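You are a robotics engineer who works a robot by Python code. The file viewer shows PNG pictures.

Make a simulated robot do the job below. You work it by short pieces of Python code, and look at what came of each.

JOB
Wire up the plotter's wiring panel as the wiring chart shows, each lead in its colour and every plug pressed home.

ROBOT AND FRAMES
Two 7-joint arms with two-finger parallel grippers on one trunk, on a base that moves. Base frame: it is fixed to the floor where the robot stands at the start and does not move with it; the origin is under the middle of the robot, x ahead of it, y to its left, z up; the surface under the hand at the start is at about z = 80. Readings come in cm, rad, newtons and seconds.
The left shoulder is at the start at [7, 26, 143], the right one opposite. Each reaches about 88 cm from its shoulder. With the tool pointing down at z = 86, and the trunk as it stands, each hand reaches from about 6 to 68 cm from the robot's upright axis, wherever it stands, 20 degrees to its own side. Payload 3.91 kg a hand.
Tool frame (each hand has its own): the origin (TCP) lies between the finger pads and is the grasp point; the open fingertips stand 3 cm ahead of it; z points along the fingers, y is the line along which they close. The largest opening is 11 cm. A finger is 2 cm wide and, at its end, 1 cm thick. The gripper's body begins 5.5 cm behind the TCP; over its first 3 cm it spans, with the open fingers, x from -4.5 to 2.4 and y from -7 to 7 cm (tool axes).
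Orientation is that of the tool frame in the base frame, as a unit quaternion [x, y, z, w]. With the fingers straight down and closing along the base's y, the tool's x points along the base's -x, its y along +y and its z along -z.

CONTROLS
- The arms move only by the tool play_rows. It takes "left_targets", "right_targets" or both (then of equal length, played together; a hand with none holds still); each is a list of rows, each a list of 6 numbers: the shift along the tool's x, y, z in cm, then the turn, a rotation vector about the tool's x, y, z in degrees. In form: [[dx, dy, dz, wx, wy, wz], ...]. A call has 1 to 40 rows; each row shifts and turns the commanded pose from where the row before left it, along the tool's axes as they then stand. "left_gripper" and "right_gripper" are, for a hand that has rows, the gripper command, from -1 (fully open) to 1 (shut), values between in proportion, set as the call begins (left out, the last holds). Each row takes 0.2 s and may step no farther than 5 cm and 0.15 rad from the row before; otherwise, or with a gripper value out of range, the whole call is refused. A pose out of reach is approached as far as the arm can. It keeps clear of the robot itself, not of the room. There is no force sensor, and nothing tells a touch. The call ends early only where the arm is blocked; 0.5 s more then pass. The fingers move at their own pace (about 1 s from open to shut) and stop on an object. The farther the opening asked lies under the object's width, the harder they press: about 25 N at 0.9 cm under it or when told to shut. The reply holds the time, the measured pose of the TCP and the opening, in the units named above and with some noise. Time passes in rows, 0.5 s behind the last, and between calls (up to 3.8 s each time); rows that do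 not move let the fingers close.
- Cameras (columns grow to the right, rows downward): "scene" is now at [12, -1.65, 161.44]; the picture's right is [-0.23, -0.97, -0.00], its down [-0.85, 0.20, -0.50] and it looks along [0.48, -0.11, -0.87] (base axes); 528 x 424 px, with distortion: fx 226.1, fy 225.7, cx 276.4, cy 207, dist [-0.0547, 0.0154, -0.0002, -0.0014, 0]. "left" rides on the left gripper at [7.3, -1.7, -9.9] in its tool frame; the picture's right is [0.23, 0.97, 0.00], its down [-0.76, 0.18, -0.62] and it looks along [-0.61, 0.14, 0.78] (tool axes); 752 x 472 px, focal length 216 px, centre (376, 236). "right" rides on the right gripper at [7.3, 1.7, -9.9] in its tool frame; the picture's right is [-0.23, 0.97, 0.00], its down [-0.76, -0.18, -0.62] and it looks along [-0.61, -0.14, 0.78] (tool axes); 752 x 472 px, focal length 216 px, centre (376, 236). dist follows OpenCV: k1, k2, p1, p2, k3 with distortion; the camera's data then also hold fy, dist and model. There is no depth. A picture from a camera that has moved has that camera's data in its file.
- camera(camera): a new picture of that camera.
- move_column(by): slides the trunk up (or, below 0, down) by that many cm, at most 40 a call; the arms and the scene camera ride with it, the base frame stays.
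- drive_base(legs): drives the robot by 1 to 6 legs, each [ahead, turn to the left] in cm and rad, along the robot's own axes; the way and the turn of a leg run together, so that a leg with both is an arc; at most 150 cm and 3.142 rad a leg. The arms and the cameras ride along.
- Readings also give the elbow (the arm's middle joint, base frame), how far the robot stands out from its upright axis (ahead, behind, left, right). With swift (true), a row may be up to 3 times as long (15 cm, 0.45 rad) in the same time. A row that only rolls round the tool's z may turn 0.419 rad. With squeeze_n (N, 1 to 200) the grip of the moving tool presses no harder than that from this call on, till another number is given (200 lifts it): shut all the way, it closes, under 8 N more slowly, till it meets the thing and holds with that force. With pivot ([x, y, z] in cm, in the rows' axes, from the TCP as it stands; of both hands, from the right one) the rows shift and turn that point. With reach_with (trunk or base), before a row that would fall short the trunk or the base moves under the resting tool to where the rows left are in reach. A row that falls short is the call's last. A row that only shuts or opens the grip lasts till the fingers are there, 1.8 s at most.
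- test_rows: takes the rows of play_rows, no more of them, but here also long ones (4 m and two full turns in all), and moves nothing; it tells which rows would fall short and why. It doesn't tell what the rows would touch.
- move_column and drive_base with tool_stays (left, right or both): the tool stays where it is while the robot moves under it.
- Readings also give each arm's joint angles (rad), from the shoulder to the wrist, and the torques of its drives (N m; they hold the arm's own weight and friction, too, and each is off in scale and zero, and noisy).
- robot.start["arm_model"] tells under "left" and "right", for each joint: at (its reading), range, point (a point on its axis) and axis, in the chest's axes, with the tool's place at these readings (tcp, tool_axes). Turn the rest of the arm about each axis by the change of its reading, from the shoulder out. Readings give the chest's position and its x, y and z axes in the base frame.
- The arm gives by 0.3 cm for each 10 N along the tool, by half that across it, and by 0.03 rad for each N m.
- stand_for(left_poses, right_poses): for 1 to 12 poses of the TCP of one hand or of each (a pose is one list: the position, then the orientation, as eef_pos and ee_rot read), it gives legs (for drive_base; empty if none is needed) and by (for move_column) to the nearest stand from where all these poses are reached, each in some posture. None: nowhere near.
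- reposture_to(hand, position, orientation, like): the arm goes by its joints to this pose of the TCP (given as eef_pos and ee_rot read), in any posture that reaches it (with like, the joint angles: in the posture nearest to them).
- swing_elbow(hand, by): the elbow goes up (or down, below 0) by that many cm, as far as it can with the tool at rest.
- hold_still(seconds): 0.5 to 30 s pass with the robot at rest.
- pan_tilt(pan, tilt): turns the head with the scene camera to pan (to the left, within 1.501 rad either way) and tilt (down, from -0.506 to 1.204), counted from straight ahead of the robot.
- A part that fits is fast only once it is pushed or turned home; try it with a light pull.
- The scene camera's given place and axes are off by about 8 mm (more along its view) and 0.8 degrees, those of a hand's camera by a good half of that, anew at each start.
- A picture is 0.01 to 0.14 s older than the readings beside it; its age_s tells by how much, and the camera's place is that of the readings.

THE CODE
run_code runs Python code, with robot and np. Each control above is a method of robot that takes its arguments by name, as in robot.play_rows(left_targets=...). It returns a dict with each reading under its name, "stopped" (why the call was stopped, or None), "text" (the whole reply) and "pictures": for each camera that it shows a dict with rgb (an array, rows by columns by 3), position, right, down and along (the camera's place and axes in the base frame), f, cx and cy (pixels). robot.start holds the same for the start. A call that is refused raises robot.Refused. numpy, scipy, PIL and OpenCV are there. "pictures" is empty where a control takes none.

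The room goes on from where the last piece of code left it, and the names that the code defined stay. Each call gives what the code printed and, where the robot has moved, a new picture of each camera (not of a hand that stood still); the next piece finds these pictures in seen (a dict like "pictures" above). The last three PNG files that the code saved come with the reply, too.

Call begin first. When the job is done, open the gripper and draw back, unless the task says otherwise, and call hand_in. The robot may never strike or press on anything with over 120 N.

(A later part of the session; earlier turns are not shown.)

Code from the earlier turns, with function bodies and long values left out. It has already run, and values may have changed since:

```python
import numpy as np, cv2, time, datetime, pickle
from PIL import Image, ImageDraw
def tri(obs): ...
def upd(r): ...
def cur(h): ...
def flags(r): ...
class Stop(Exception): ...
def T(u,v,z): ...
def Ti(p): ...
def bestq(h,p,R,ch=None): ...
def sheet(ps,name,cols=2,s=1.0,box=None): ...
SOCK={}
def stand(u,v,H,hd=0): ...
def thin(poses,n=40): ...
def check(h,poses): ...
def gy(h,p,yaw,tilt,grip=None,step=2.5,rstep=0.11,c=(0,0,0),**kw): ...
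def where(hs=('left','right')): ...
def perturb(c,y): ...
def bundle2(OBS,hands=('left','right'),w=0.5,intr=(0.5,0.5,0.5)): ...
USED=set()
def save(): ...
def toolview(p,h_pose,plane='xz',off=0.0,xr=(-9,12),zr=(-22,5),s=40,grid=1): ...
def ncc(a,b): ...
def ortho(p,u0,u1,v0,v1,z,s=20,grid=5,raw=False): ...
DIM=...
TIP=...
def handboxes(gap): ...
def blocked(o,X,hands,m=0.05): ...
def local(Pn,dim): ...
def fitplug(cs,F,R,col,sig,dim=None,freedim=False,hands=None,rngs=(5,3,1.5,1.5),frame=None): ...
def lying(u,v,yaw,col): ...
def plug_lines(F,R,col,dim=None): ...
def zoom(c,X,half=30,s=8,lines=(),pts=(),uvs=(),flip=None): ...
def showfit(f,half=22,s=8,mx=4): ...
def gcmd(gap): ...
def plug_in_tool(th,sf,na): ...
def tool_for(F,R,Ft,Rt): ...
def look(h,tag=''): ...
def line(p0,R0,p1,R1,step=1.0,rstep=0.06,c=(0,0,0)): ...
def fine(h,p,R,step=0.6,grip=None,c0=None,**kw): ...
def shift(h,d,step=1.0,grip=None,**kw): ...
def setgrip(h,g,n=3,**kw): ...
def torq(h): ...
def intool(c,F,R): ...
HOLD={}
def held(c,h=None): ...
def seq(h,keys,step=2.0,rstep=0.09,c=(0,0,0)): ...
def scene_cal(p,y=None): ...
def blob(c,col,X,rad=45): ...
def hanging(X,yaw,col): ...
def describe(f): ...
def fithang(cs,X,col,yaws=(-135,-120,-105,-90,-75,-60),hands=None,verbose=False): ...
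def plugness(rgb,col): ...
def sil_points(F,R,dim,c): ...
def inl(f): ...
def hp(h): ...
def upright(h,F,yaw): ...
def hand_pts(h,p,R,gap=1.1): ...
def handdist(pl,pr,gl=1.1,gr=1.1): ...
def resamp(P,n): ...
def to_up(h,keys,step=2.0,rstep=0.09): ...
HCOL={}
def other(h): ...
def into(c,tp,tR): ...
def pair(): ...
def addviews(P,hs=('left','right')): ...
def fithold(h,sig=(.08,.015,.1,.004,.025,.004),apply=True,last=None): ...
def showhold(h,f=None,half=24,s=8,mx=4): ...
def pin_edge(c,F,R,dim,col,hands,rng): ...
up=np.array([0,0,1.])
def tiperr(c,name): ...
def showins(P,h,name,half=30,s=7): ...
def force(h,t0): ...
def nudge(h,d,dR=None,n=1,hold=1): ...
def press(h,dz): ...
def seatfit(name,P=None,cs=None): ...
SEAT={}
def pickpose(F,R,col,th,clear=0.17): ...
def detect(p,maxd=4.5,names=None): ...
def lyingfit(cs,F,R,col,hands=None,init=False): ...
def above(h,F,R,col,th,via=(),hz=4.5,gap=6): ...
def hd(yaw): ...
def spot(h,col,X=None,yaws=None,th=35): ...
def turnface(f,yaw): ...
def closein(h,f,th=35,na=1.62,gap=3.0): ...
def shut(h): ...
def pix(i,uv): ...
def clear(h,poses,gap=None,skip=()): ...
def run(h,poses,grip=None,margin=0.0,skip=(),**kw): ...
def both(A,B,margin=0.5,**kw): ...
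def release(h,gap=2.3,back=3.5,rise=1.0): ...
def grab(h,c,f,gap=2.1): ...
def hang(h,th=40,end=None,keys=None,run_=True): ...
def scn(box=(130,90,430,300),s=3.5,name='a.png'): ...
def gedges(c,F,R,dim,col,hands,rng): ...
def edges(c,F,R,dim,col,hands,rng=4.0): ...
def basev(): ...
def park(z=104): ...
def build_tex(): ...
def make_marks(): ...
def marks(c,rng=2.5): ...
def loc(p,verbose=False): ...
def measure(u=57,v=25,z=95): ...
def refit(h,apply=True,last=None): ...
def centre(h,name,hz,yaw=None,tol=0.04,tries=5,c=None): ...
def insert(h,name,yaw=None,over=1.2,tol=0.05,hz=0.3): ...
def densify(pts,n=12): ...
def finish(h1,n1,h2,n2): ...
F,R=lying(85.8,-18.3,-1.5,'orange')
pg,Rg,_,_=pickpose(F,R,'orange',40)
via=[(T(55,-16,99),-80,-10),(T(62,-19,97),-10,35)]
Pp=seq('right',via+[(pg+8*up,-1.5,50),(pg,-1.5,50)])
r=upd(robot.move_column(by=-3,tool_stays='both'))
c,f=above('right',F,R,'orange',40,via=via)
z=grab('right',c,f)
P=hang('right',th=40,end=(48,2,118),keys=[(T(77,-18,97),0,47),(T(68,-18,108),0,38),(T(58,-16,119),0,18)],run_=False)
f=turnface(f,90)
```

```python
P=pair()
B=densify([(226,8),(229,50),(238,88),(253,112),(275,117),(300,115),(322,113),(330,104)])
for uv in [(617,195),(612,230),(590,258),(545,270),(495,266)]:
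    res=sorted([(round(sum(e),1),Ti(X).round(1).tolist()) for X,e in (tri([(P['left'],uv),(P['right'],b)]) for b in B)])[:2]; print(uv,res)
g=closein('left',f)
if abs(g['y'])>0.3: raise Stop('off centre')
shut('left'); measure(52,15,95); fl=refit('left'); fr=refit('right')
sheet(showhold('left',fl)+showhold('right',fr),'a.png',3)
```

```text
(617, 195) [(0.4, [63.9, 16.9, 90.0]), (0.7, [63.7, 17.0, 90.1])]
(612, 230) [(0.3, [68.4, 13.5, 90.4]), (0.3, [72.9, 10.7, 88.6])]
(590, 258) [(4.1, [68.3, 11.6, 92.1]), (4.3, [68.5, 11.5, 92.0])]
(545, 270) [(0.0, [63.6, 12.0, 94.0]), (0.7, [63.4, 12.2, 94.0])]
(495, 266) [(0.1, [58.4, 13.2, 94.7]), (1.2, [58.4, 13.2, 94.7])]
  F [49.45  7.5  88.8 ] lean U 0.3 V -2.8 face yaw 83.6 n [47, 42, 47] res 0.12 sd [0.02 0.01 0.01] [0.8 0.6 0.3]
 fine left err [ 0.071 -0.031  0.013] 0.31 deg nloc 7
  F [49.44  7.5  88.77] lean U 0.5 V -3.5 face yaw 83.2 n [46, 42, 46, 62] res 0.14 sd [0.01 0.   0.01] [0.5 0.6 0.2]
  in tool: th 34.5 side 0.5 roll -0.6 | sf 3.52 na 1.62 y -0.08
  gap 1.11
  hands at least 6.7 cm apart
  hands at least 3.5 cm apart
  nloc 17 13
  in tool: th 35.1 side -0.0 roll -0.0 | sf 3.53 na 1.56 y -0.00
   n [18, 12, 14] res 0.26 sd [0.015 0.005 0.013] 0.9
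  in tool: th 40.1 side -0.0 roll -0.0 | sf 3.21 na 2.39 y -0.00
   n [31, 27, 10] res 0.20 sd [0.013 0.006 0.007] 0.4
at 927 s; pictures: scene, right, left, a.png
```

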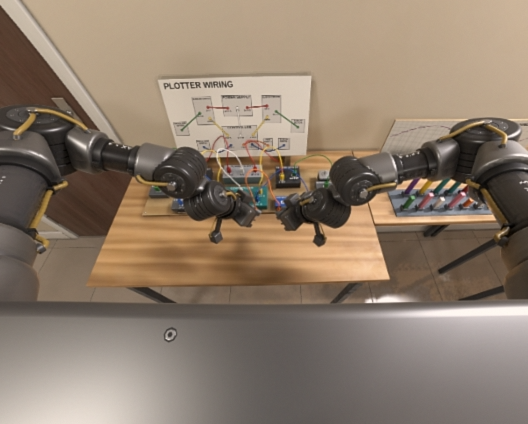

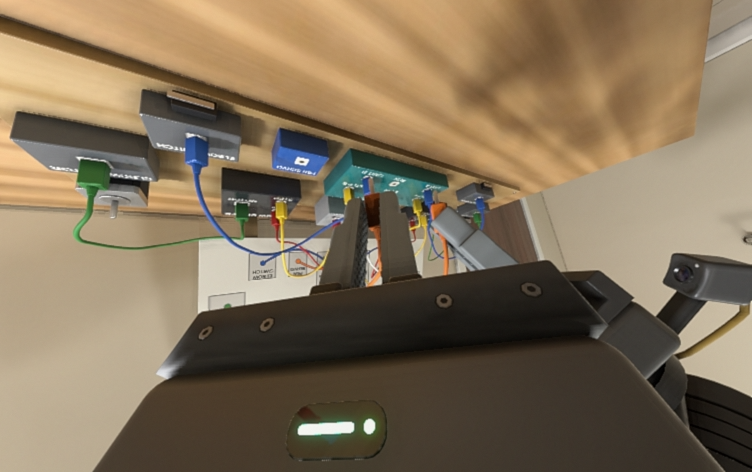

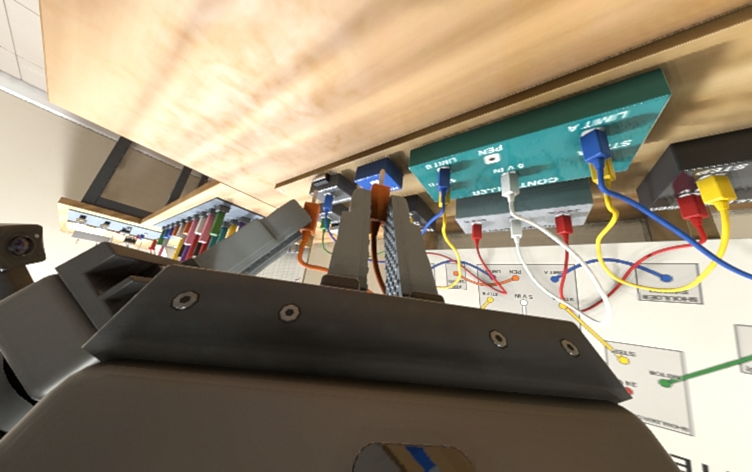

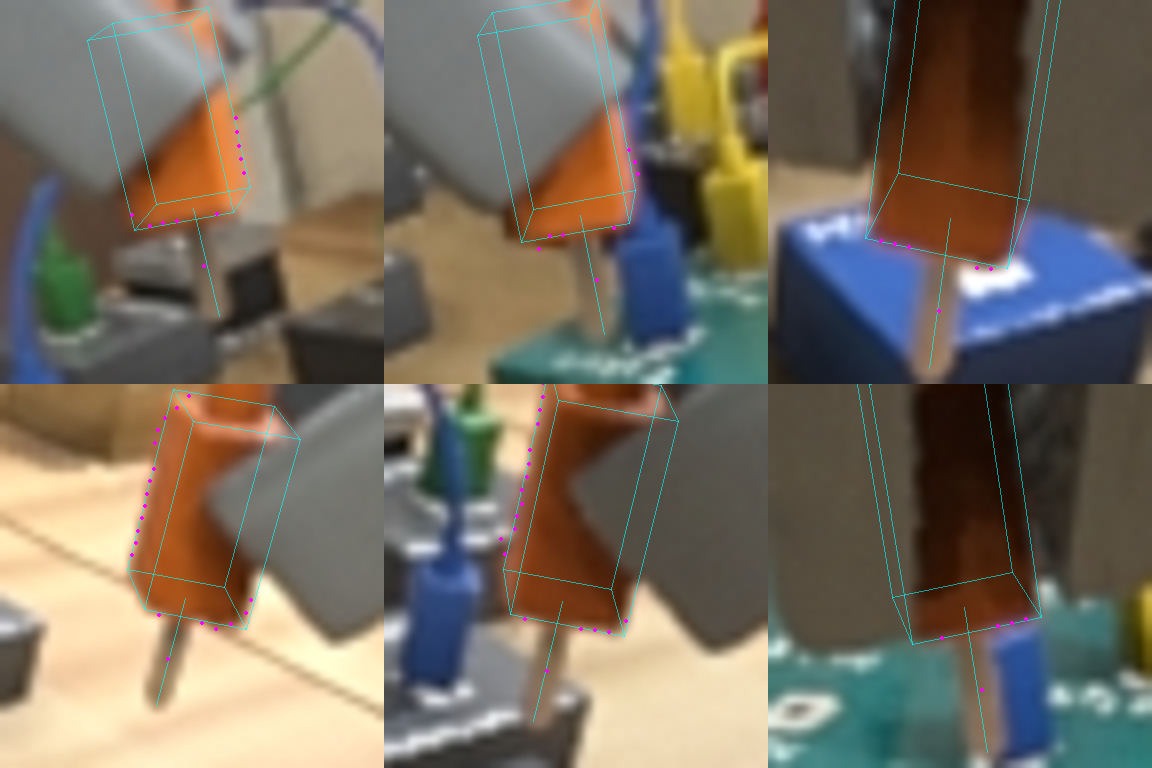

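```python
import inspect
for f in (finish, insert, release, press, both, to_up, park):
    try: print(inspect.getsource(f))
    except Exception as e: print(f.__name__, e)
print(where())
```

```text
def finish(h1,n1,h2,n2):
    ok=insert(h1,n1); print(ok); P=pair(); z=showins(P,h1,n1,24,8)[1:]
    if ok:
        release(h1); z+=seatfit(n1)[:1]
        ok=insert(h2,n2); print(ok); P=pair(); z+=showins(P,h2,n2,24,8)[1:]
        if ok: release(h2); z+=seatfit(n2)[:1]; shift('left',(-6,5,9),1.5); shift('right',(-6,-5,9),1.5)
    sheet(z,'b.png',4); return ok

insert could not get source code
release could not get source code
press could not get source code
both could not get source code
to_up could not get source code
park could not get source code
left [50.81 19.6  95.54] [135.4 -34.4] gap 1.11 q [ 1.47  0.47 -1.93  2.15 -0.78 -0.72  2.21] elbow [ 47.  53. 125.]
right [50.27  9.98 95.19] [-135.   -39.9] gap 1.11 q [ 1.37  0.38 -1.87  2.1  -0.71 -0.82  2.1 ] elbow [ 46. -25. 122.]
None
at 927 s; pictures: none, as the robot has not moved
```

```python
both(to_up('left',[(T(57,23,90),155),(SOCK['C_PEN']+3*up,162)]),to_up('right',[(T(57,10,90),-145),(SOCK['PEN']+3*up,-150)]))
P=pair(); addviews(P); fl=refit('left'); fr=refit('right'); tiperr(P['left'],'C_PEN'); tiperr(P['right'],'PEN'); sheet(showhold('left',fl)+showhold('right',fr),'a.png',4)
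where()
```

```text
hands at least 3.5 cm apart
  in tool: th 35.7 side -0.0 roll 0.0 | sf 3.52 na 1.61 y -0.00
   n [18, 13, 6, 9] res 0.31 sd [0.013 0.006 0.011] 0.8
  in tool: th 40.6 side -0.0 roll -0.0 | sf 3.19 na 2.41 y -0.00
   n [31, 27, 33, 8] res 0.14 sd [0.01  0.006 0.005] 0.2
  left tip-socket U 0.024 V -0.059 z 1.629 | lean -0.8 -0.1 | nloc 24
  right tip-socket U 0.049 V 0.032 z 1.494 | lean -0.4 -0.3 | nloc 21
left [60.9  24.38 90.36] [161.8 -34.9] gap 1.11 q [ 1.39  0.45 -1.95  1.8  -0.74 -0.75  2.4 ] elbow [ 47.  52. 122.]
right [60.02  8.82 89.65] [-150.2  -40. ] gap 1.11 q [ 1.29  0.33 -1.87  1.73 -0.58 -0.78  2.06] elbow [ 45. -23. 119.]
at 930 s; pictures: scene, right, left, a.png
```

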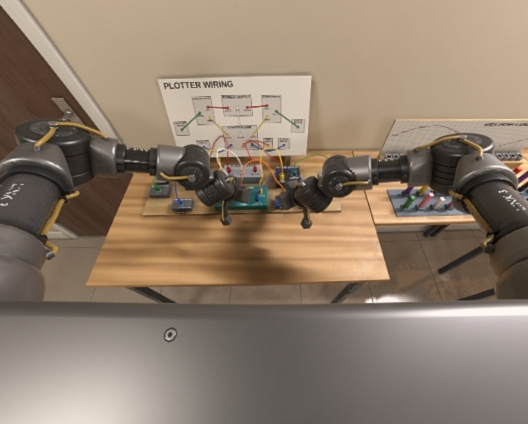

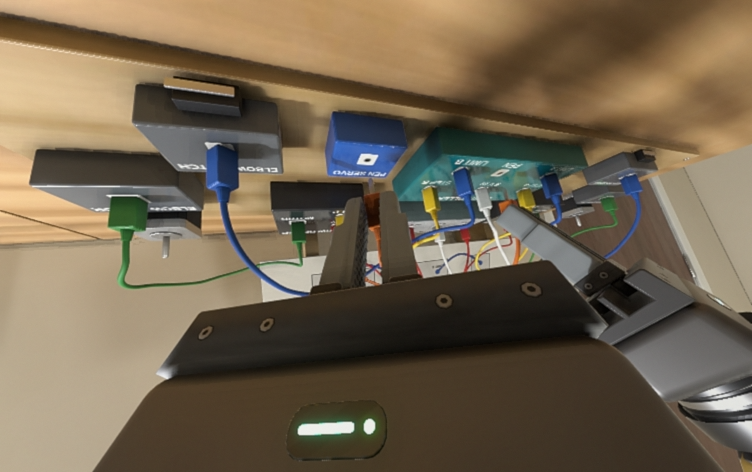

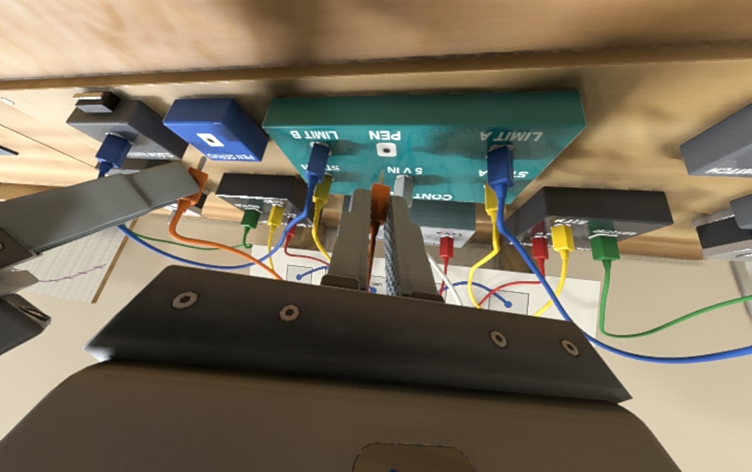

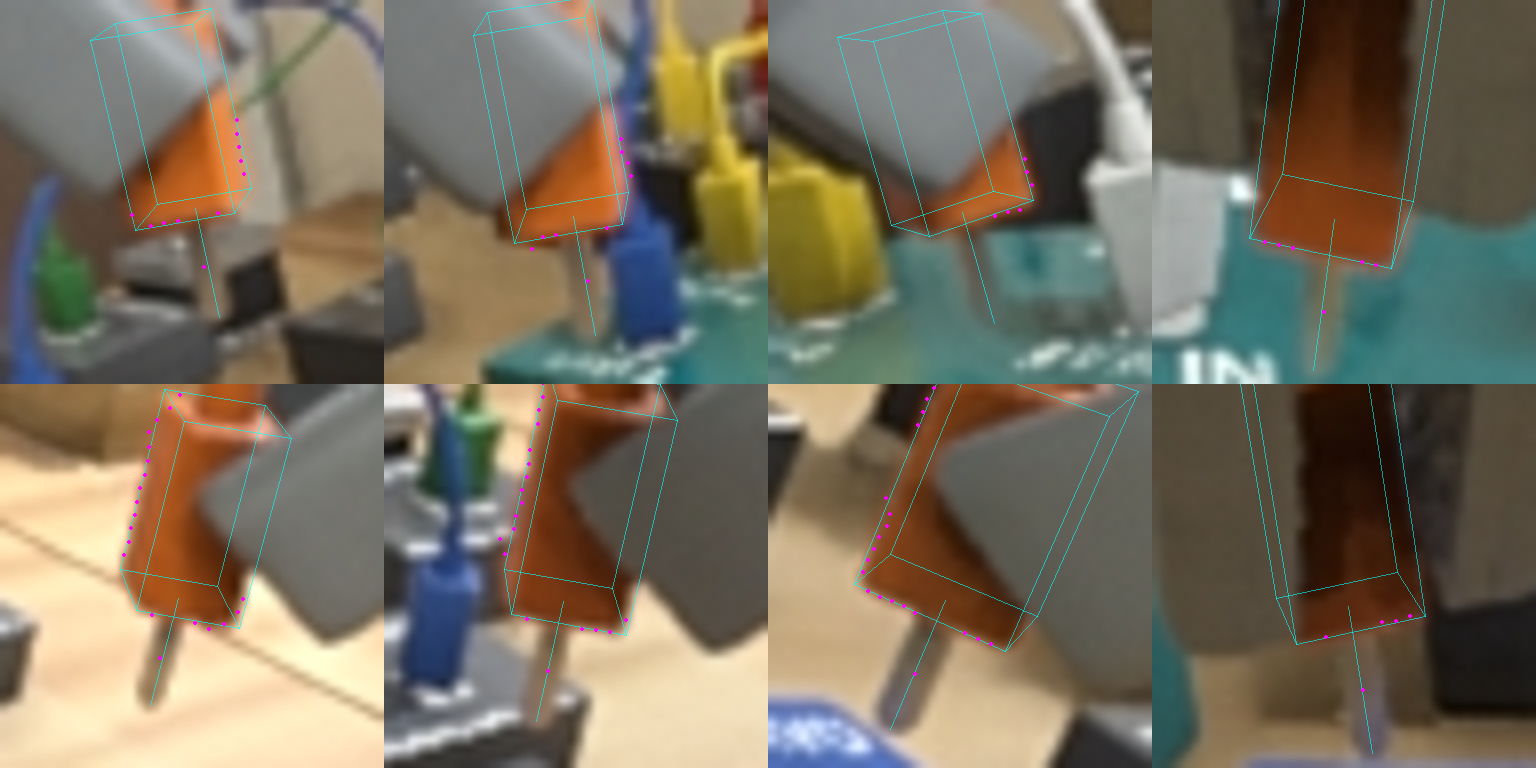

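```python
finish('left','C_PEN','right','PEN'); scn((150,110,370,250),5)
```

```text
left tip-socket U 0.024 V -0.060 z 1.629 | lean -0.8 -0.1 | nloc 24
  left tip-socket U -0.050 V 0.048 z 0.285 | lean 0.2 -0.1 | nloc 20
  left tip-socket U -0.026 V 0.005 z 0.266 | lean 0.1 -0.1 | nloc 21
  cmd -0.55 [2.8 1.2 1.7]  left tip-socket U 0.007 V -0.015 z -0.350 | lean 0.4 0.0 | nloc 19
  cmd -1.97 [-1.1  3.5 14. ]  left tip-socket U 0.028 V -0.026 z -1.359 | lean 0.7 -0.1 | nloc 10
  cmd -2.62 [-0.6  5.3 21. ]  left tip-socket U 0.056 V -0.036 z -1.368 | lean 1.2 -0.2 | nloc 10
True
  unloaded [ 3.5  0.7 -2.6]
  C_PEN face above socket 0.099 +- 0.018 [35, 30]
  right tip-socket U 0.015 V 0.012 z 1.495 | lean -0.8 -0.3 | nloc 18
  right tip-socket U -0.092 V -0.042 z 0.299 | lean 0.2 0.1 | nloc 13
  right tip-socket U 0.012 V -0.037 z 0.280 | lean 0.2 0.1 | nloc 15
  cmd -0.55 [-1.6  0.1  3.4]  right tip-socket U -0.025 V 0.019 z -0.331 | lean 0.3 0.2 | nloc 7
  cmd -1.97 [1.9 0.7 7.7]  right tip-socket U -0.015 V -0.019 z -1.321 | lean 0.7 0.5 | nloc 3
  cmd -2.62 [ 2.  -0.6 19.9]  right tip-socket U 0.052 V 0.002 z -1.354 | lean 1.4 0.6 | nloc 2
True
  unloaded [ 1.  -0.5 -0.4]
  PEN face above socket 0.043 +- 0.016 [35, 19]
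at 951 s; pictures: scene, right, left, b.png, a.png
```

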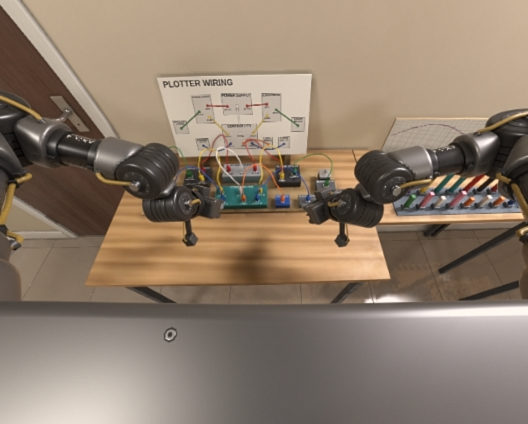

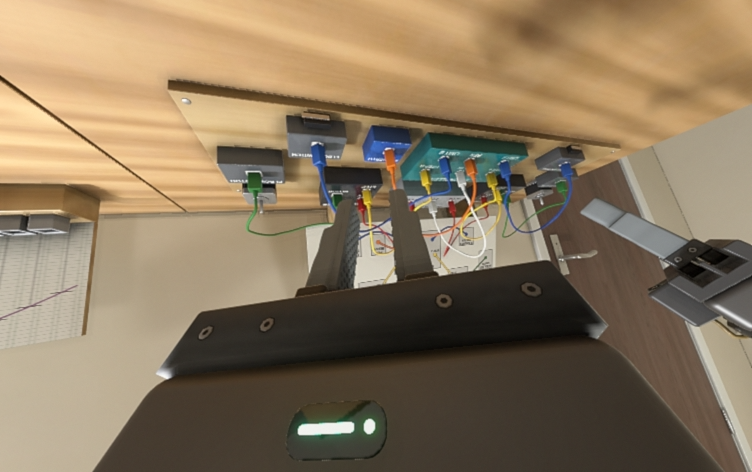

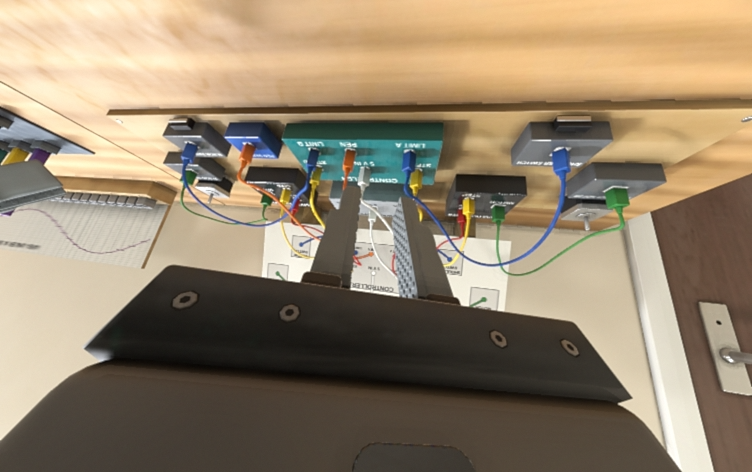

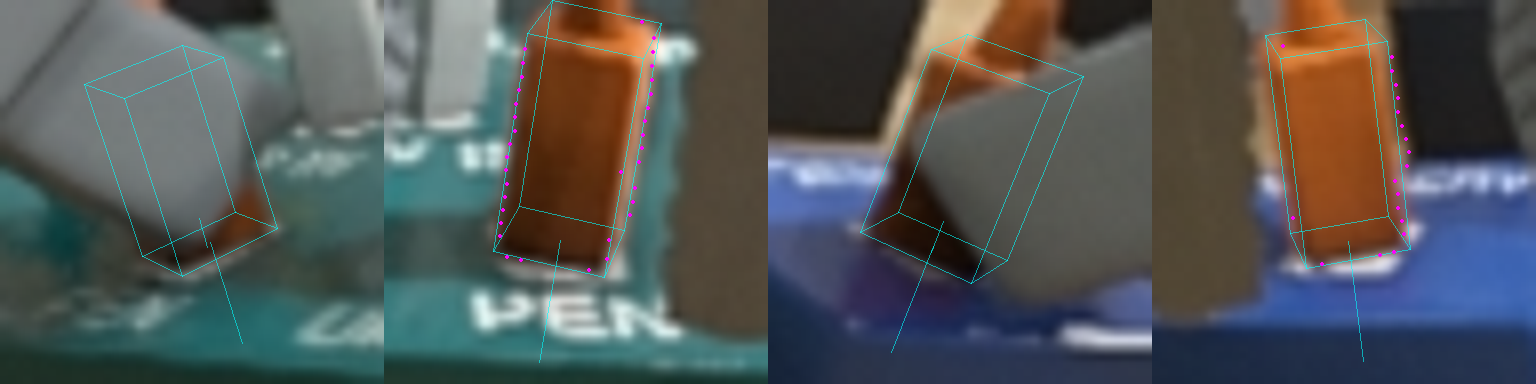

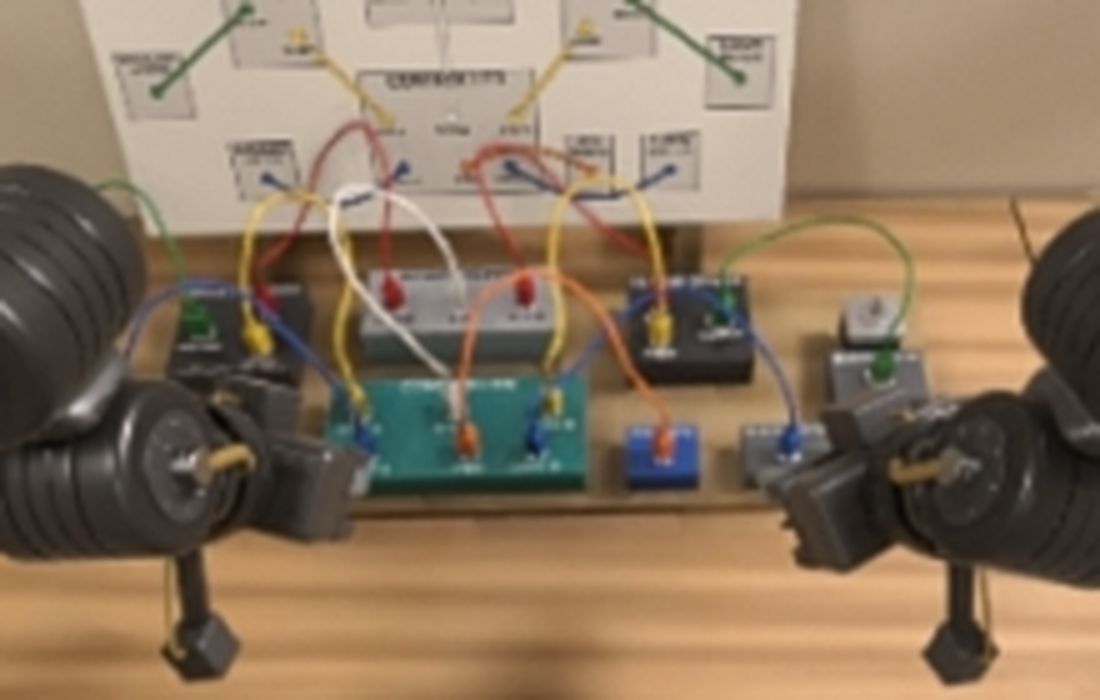

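```python
import glob,re,os
src=''
for f in sorted(glob.glob('/workdir/runs/start0/lib*.py'),key=os.path.getmtime): src+='\n#'+f+'\n'+open(f).read()
def lastdef(n):
    ms=list(re.finditer(r'^def '+n+r'\(.*?(?=^\S)',src+'\nX',flags=re.S|re.M)); return ms[-1].group(0) if ms else n+' none'
for n in ('seatfit','park','gy','look','zoom','setgrip','shift','where'): print(lastdef(n))
for k in SOCK: print(k,np.round(Ti(SOCK[k]),2), k in USED)
where()
```

```text
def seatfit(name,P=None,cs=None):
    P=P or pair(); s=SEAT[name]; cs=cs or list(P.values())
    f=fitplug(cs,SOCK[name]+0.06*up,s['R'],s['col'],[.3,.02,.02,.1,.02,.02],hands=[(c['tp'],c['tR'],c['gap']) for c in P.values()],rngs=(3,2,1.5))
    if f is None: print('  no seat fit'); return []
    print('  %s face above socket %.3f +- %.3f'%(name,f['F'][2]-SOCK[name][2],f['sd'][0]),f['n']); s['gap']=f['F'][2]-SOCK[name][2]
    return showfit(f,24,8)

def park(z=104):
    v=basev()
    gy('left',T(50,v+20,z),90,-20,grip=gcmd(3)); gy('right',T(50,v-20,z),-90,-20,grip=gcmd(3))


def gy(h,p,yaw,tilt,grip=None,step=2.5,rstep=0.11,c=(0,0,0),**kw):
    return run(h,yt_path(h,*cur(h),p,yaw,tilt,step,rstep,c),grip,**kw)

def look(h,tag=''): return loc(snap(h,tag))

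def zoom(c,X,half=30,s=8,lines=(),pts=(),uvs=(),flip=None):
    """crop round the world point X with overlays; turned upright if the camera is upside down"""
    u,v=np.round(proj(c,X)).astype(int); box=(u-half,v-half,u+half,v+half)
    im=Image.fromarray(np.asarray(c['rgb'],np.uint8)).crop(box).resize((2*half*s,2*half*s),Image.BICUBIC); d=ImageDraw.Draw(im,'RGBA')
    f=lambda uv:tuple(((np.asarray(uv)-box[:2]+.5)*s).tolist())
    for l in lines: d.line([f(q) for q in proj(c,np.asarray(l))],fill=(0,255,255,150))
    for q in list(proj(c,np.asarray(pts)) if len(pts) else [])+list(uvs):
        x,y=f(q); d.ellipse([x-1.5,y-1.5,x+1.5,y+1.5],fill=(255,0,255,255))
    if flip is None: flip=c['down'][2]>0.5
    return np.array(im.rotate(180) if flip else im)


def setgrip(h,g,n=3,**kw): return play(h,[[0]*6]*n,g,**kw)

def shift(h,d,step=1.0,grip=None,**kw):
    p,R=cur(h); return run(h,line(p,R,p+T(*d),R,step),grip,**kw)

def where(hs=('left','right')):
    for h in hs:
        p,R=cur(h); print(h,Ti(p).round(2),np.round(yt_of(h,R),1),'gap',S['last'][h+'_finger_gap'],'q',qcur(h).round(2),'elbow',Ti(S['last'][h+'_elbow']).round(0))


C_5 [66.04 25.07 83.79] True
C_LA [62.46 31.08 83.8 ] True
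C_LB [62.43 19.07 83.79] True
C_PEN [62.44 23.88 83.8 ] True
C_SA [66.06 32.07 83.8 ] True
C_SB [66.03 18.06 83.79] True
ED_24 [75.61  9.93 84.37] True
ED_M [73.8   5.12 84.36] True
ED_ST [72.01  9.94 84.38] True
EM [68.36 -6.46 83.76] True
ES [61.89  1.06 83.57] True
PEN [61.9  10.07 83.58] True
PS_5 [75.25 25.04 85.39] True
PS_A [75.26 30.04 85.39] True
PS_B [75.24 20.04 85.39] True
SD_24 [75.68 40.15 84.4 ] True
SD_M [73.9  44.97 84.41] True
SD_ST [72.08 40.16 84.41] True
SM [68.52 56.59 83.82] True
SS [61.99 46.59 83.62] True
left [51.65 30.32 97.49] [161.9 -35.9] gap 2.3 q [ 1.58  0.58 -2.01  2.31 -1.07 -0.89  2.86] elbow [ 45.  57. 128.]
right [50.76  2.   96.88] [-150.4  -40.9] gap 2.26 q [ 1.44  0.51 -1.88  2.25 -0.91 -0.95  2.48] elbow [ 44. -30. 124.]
at 951 s; pictures: none, as the robot has not moved
```

```python
FIN=[]
def grab():
    P=pair(); FIN.extend(P.values())
grab()
shift('left',(0,14,0),2.5); shift('right',(0,12,0),2.5); grab()
shift('left',(0,8,0),2.5); shift('right',(0,-18,0),2.5); grab()
where()
names=['SM','SS','SD_M','SD_24','SD_ST','C_SA','C_LA','PS_A','PS_5','C_5','C_PEN','PS_B','C_LB','C_SB','ED_24','ED_ST','PEN','ED_M','ES','EM']
tiles=[]
for n in names:
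    cs=sorted(FIN,key=lambda c:np.linalg.norm(np.asarray(c['position'])-SOCK[n]) if 'position' in c else np.linalg.norm(c['p']-SOCK[n]))
    for c in cs[:2]:
        t=Image.fromarray(zoom(c,SOCK[n]+0.9*up,20,5)); ImageDraw.Draw(t).text((3,3),n,fill=(255,255,0)); tiles.append(np.array(t))
sheet(tiles,'a.png',8)
```

```text
(off by 0.49 cm 0.00 deg) [ 0.256 -0.102 -0.4  ]
left [51.53 52.45 97.56] [162.  -35.9] gap 2.3 q [ 1.44  1.37 -1.86  2.19 -0.61 -0.49  1.82] elbow [ 23.  75. 127.]
right [51.05 -3.83 96.78] [-150.4  -40.9] gap 2.26 q [ 1.38  0.74 -1.84  2.28 -0.72 -0.89  2.15] elbow [ 39. -37. 123.]
at 958 s; pictures: scene, right, left, a.png
```

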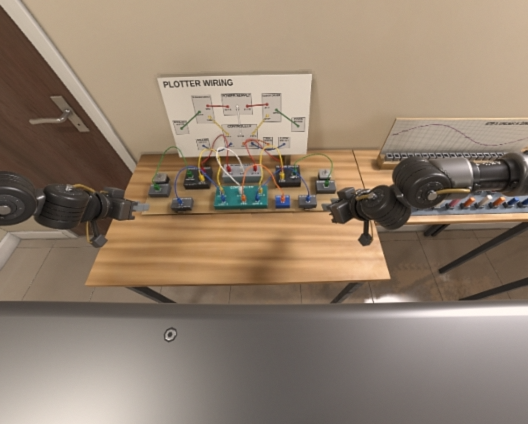

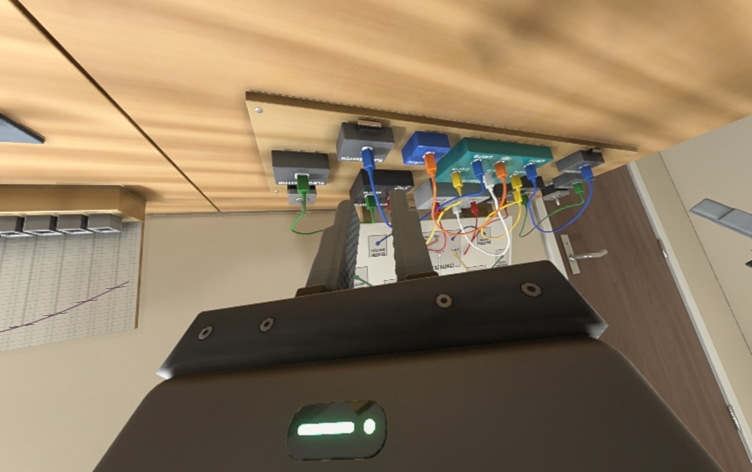

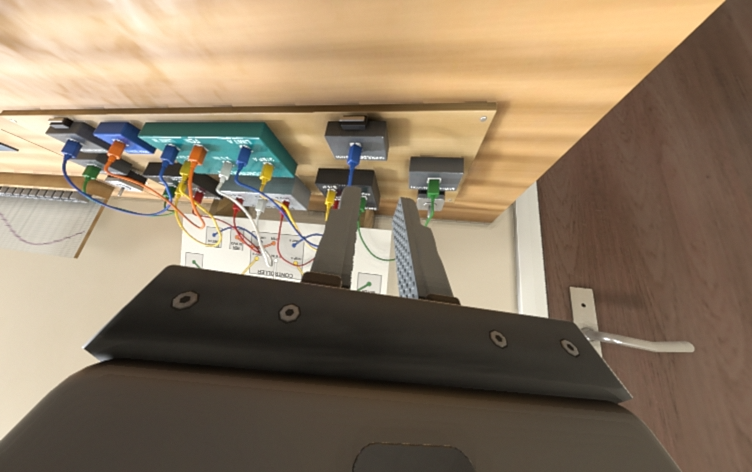

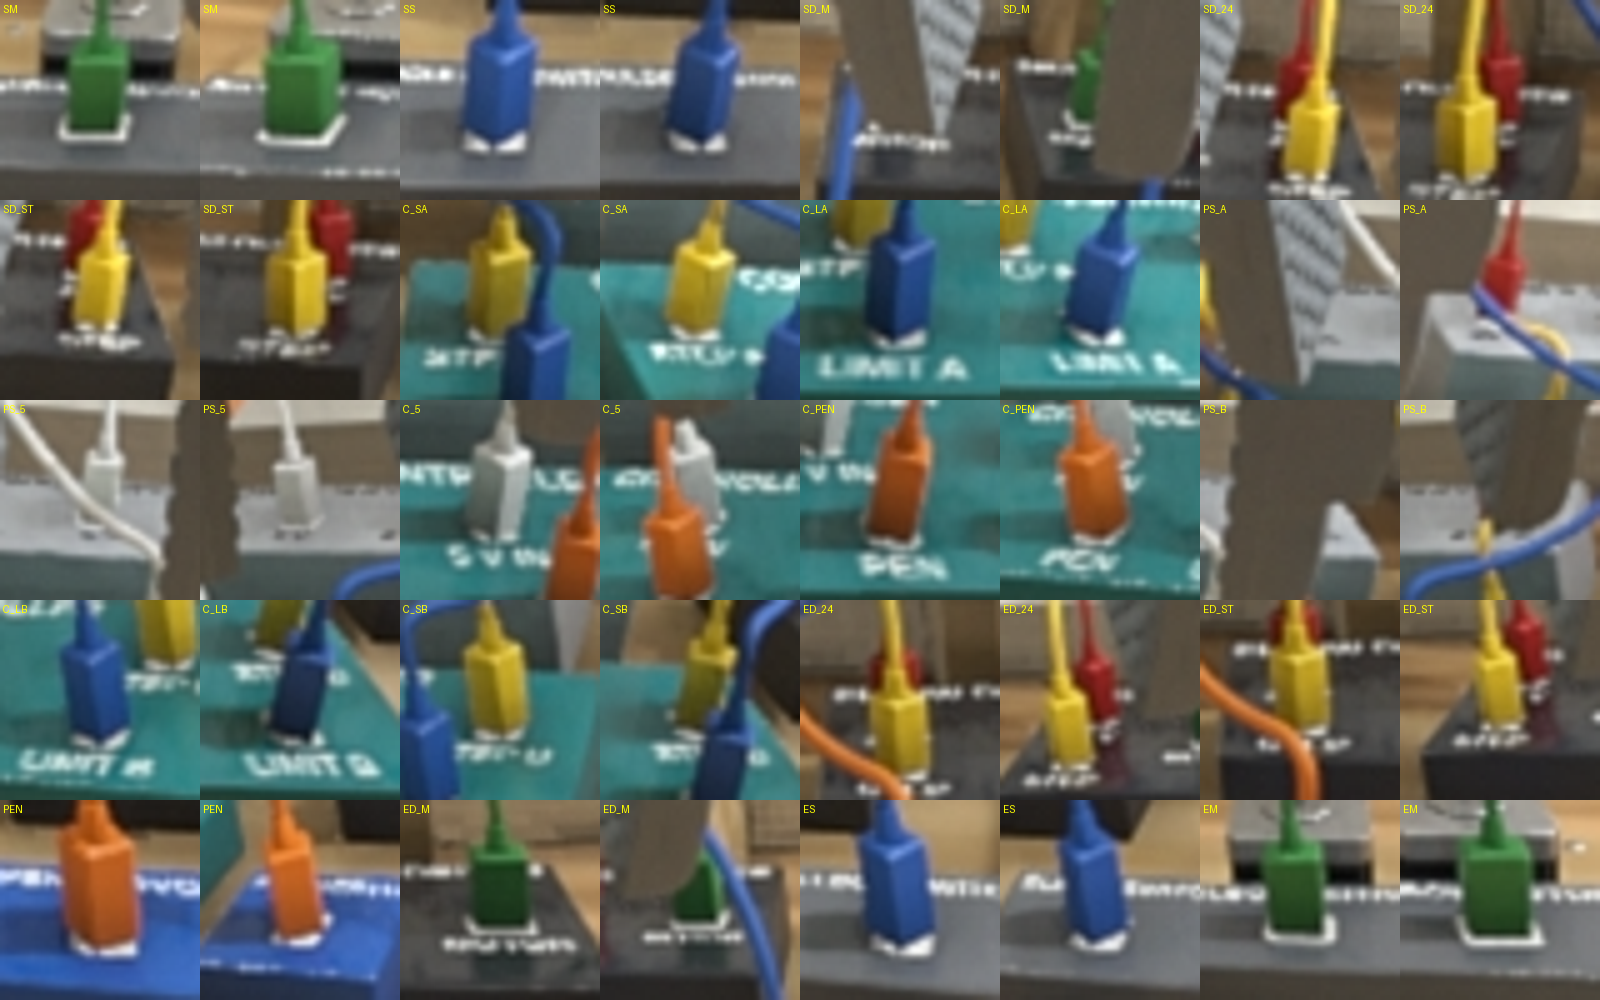

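```python
shift('left',(-2,0,2),2.5); shift('right',(-2,0,2),2.5)
setgrip('left',-1,5); setgrip('right',-1,5)
FIN2=[]
def grab2():
    P=pair(); FIN2.extend(P.values())
grab2()
shift('left',(0,-8,0),2.5); shift('right',(0,9,0),2.5); grab2()
shift('left',(0,-9,0),2.5); shift('right',(0,5,0),2.5); grab2()
where()
tiles=[]
for n in ['SD_M','SD_24','PS_A','PS_5','PS_B','ED_24']:
    for c in FIN2:
        t=Image.fromarray(zoom(c,SOCK[n]+0.9*up,16,7)); ImageDraw.Draw(t).text((3,3),n,fill=(255,255,0)); tiles.append(np.array(t))
sheet(tiles,'a.png',6)
print({k:round(float(v.get('gap',np.nan)),2) for k,v in SEAT.items()})
```

```text
(off by 0.40 cm 0.16 deg) [-0.012  0.183  0.36 ]
left [49.72 35.33 99.57] [161.9 -35.9] gap 11.02 q [ 1.63  0.77 -1.99  2.44 -1.08 -0.86  2.78] elbow [ 42.  63. 129.]
right [48.83 10.17 98.89] [-150.2  -40.5] gap 11.0 q [ 1.4   0.18 -1.7   2.22 -1.47 -0.93  3.03] elbow [ 48. -18. 122.]
{'PS_A': 0.06, 'SD_24': 0.09, 'ED_24': 0.08, 'PS_B': 0.09, 'PS_5': 0.06, 'C_5': 0.04, 'ED_M': 0.07, 'EM': 0.1, 'ED_ST': 0.09, 'C_SB': 0.01, 'SD_M': 0.1, 'SM': 0.08, 'SD_ST': 0.08, 'C_SA': 0.07, 'SS': 0.1, 'C_LA': 0.09, 'C_LB': 0.1, 'ES': 0.1, 'C_PEN': 0.1, 'PEN': 0.04}
at 969 s; pictures: scene, right, left, a.png
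```

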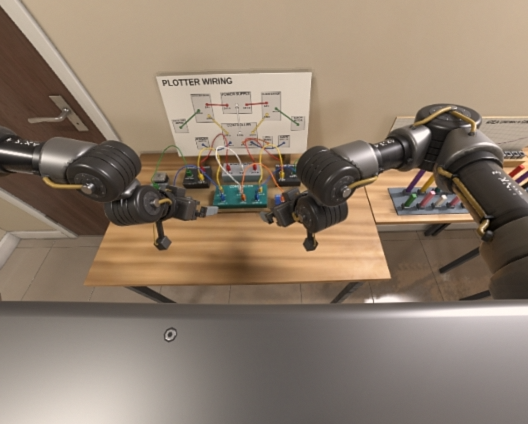

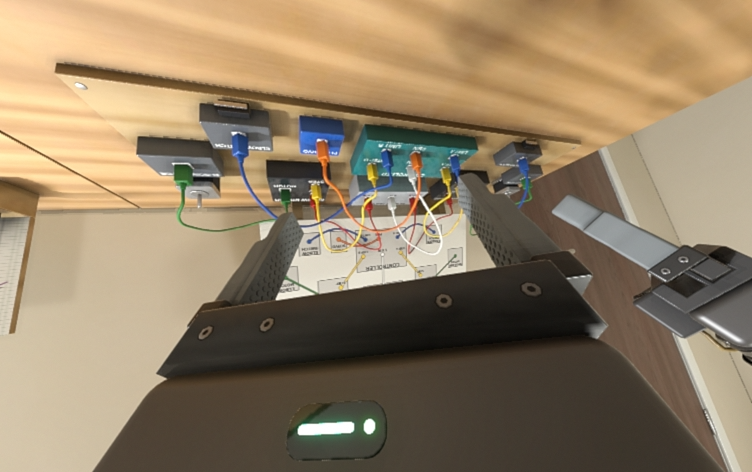

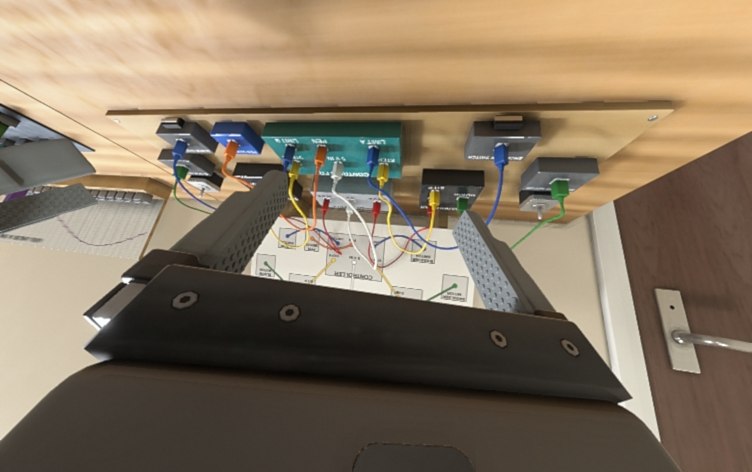

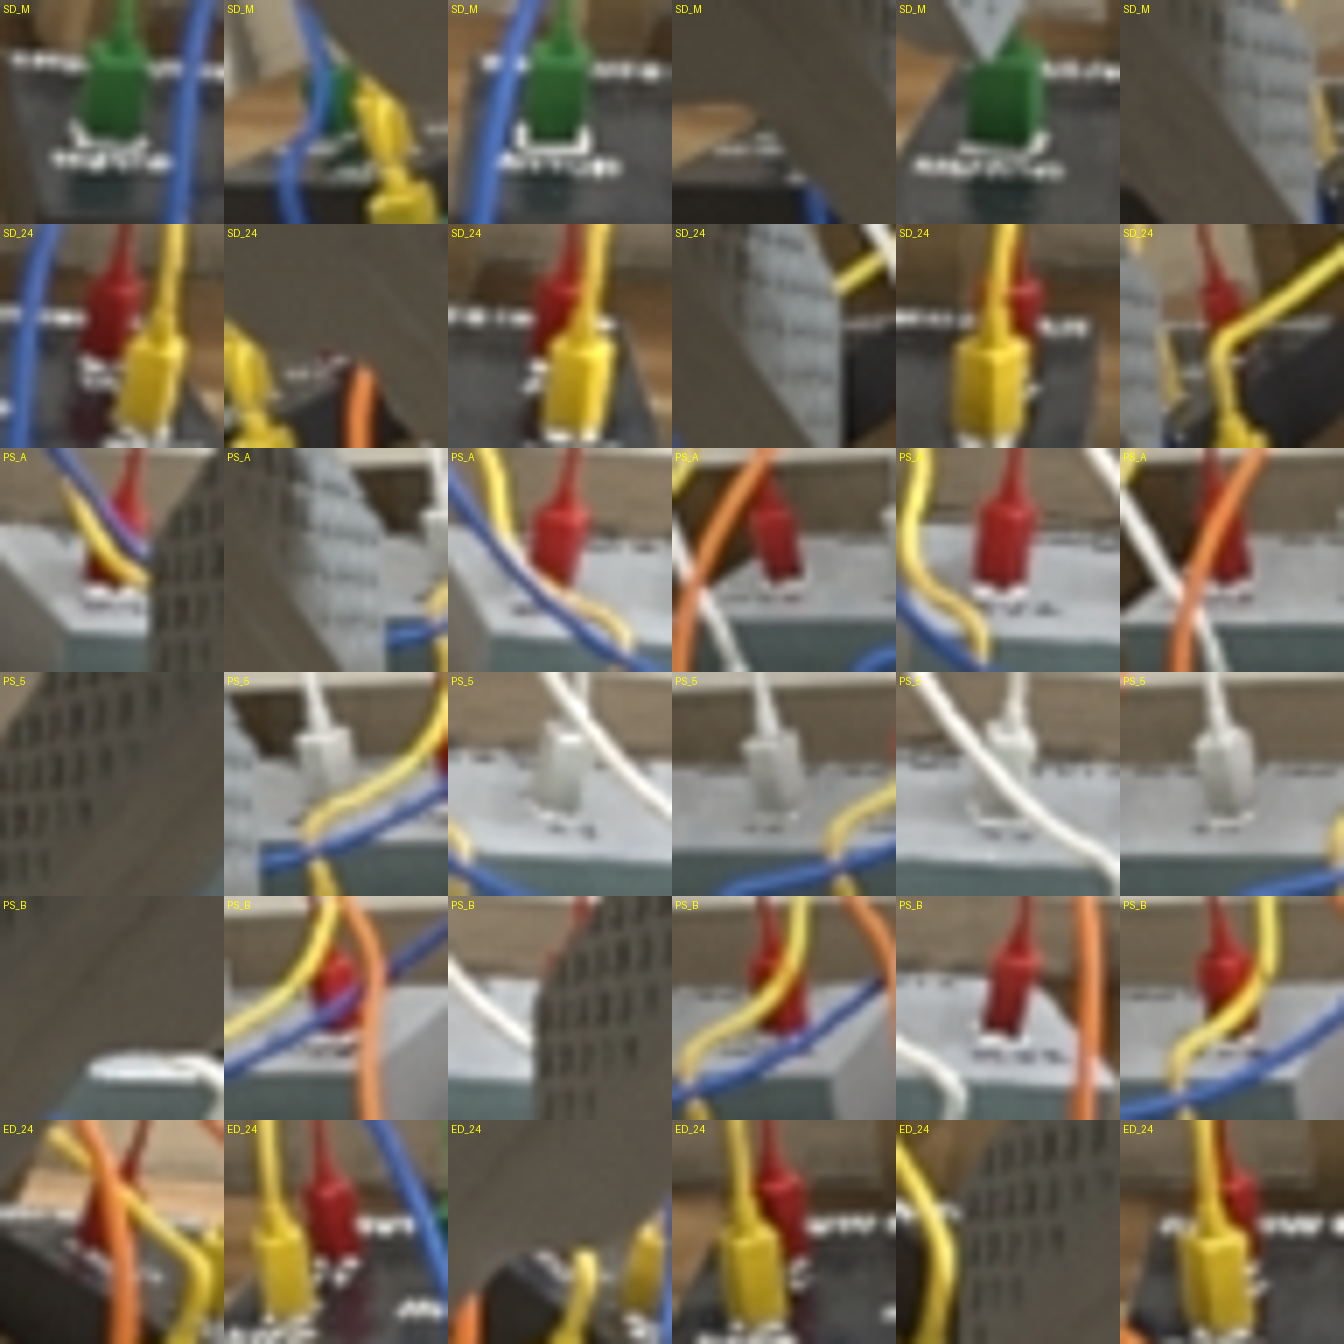

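```python
for n in ('insert','press','release','nudge','tiperr'): print(lastdef(n))
print([l for l in src.splitlines() if 'pull' in l.lower() or 'tug' in l.lower()])
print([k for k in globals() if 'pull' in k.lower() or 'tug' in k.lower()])
print({k:(v if k!='R' else np.round(v,2).tolist()) for k,v in SEAT['PEN'].items()})
print(HOLD)
```

```text
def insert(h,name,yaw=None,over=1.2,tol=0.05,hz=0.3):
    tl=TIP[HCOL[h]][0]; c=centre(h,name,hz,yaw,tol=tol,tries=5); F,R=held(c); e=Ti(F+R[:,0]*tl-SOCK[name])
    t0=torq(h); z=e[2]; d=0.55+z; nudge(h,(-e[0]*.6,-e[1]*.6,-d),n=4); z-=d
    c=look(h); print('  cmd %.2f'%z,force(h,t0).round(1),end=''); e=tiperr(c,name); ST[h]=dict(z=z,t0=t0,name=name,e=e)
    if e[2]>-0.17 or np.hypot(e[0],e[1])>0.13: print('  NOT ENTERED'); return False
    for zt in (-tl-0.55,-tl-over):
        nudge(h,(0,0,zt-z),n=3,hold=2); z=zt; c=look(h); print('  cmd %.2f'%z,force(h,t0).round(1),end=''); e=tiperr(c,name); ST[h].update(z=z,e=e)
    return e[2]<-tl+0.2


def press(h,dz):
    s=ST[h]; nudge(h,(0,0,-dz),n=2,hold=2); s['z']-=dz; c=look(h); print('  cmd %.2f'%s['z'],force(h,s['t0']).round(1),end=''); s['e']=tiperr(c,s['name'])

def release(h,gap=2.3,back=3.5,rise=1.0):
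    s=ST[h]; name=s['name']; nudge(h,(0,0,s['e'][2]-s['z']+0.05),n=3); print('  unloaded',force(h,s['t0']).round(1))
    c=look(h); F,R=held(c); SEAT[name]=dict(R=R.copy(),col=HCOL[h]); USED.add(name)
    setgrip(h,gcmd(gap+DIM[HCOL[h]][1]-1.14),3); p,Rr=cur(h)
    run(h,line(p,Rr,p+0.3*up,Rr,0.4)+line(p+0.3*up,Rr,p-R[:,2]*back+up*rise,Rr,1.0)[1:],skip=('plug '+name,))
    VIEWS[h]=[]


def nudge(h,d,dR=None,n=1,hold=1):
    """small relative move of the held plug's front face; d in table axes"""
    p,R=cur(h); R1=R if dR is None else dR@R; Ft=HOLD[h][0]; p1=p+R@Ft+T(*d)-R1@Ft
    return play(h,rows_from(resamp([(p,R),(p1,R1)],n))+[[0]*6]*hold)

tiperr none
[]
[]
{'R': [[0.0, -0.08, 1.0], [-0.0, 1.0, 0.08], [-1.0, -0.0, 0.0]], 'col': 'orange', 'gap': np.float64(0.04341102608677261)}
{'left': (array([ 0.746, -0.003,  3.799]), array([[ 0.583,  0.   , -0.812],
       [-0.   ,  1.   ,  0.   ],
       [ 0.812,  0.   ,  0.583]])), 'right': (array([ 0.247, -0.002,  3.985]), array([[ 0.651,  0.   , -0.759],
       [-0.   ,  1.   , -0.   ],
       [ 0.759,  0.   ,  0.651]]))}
at 969 s; pictures: none, as the robot has not moved
```

```python
for n in ('to_up','run','both','seq','held','force','torq','centre','play','line','refit','addviews','gcmd'): print(lastdef(n))
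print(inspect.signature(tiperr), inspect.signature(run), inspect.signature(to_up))
print([l for l in src.splitlines() if 'squeeze' in l])
print(TIP,DIM,HCOL)
```

```text
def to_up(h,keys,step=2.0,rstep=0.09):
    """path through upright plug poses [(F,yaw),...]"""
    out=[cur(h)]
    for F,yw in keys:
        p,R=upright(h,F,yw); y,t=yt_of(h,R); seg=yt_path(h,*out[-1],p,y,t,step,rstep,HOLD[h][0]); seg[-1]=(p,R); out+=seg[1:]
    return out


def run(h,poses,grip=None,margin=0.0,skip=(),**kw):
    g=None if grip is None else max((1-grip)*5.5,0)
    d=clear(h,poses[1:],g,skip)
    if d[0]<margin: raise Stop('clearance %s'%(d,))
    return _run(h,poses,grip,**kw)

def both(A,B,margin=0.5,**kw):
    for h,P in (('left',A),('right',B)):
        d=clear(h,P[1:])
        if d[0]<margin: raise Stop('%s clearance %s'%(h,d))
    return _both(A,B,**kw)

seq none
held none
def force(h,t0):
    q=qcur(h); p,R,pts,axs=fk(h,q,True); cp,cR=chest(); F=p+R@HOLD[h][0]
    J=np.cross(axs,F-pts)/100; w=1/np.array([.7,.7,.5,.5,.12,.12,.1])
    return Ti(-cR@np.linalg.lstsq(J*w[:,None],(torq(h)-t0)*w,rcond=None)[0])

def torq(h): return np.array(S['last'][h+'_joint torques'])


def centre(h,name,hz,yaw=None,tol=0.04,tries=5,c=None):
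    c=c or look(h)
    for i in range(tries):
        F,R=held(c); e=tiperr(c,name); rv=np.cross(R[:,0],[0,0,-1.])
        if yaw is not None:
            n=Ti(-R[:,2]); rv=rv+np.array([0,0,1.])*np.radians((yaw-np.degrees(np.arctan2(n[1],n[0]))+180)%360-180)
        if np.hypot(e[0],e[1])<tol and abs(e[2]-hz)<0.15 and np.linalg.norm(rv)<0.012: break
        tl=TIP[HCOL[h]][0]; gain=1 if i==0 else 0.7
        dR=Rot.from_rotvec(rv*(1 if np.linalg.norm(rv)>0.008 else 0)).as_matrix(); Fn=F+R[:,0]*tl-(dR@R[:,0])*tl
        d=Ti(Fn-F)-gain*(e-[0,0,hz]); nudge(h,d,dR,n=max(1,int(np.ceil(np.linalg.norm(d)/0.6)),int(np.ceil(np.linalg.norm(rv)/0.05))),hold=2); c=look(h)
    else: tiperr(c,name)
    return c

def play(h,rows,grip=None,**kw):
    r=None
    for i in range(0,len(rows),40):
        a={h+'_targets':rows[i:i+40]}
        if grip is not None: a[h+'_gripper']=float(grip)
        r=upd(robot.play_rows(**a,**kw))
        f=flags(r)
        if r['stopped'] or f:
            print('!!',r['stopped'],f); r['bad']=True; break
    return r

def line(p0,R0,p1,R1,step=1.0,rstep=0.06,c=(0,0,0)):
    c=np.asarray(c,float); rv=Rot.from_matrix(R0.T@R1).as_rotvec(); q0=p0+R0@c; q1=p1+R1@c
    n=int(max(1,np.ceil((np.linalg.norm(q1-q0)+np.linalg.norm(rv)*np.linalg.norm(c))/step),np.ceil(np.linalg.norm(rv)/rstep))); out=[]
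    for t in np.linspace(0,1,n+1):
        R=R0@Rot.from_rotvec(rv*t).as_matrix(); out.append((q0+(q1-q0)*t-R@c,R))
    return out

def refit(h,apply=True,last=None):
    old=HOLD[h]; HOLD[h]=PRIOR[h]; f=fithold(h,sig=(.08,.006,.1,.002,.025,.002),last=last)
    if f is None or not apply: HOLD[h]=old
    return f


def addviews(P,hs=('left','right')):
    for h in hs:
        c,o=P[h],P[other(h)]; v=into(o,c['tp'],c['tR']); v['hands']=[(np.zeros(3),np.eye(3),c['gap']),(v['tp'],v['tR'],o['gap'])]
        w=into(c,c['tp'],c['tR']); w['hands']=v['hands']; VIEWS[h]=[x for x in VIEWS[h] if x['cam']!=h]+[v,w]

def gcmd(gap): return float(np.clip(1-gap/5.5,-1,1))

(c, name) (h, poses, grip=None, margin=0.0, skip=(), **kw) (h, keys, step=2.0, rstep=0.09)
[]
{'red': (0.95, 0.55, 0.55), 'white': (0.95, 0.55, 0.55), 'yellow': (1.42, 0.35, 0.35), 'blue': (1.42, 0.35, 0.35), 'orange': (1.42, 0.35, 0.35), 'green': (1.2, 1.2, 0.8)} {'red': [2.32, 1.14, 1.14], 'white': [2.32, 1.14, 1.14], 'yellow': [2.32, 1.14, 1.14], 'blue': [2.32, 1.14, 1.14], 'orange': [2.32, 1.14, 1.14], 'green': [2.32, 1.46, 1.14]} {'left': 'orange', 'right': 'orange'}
at 969 s; pictures: none, as the robot has not moved
```

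```python
shift('left',(-2,10,1),2.5)
setgrip('right',gcmd(2.3),5)
h='right'; name='PEN'
pg,Rg=upright(h,SOCK[name]+0.06*up,-150)
Rp=Rg@HOLD[h][1]
back=-Rp[:,2]*3.5+up*1.0
print(Ti(pg).round(2),Ti(back).round(2))
p,R=cur(h)
run(h,line(p,R,pg+back+4*up,Rg,2.0)+line(pg+back+4*up,Rg,pg+back,Rg,1.0)[1:],skip=('plug PEN',))
c=look(h); F,Rh=held(c); print('virtual F - target',Ti(F-(SOCK[name]+0.06*up+back)).round(3))
where()
```

```text
[59.82  8.86 86.83] [-3.03 -1.75  1.  ]
  (off by 0.45 cm 0.42 deg) [-0.1    0.23   0.371]
virtual F - target [-0.229  0.171  0.308]
left [ 47.74  45.28 100.53] [161.9 -36. ] gap 11.02 q [ 1.55  1.24 -1.86  2.45 -0.88 -0.7   2.23] elbow [ 28.  73. 127.]
right [56.69  7.34 88.2 ] [-150.4  -40.5] gap 2.27 q [ 1.13  0.43 -1.7   1.85 -0.62 -0.9   1.93] elbow [ 42. -27. 113.]
at 976 s; pictures: scene, right, left
```

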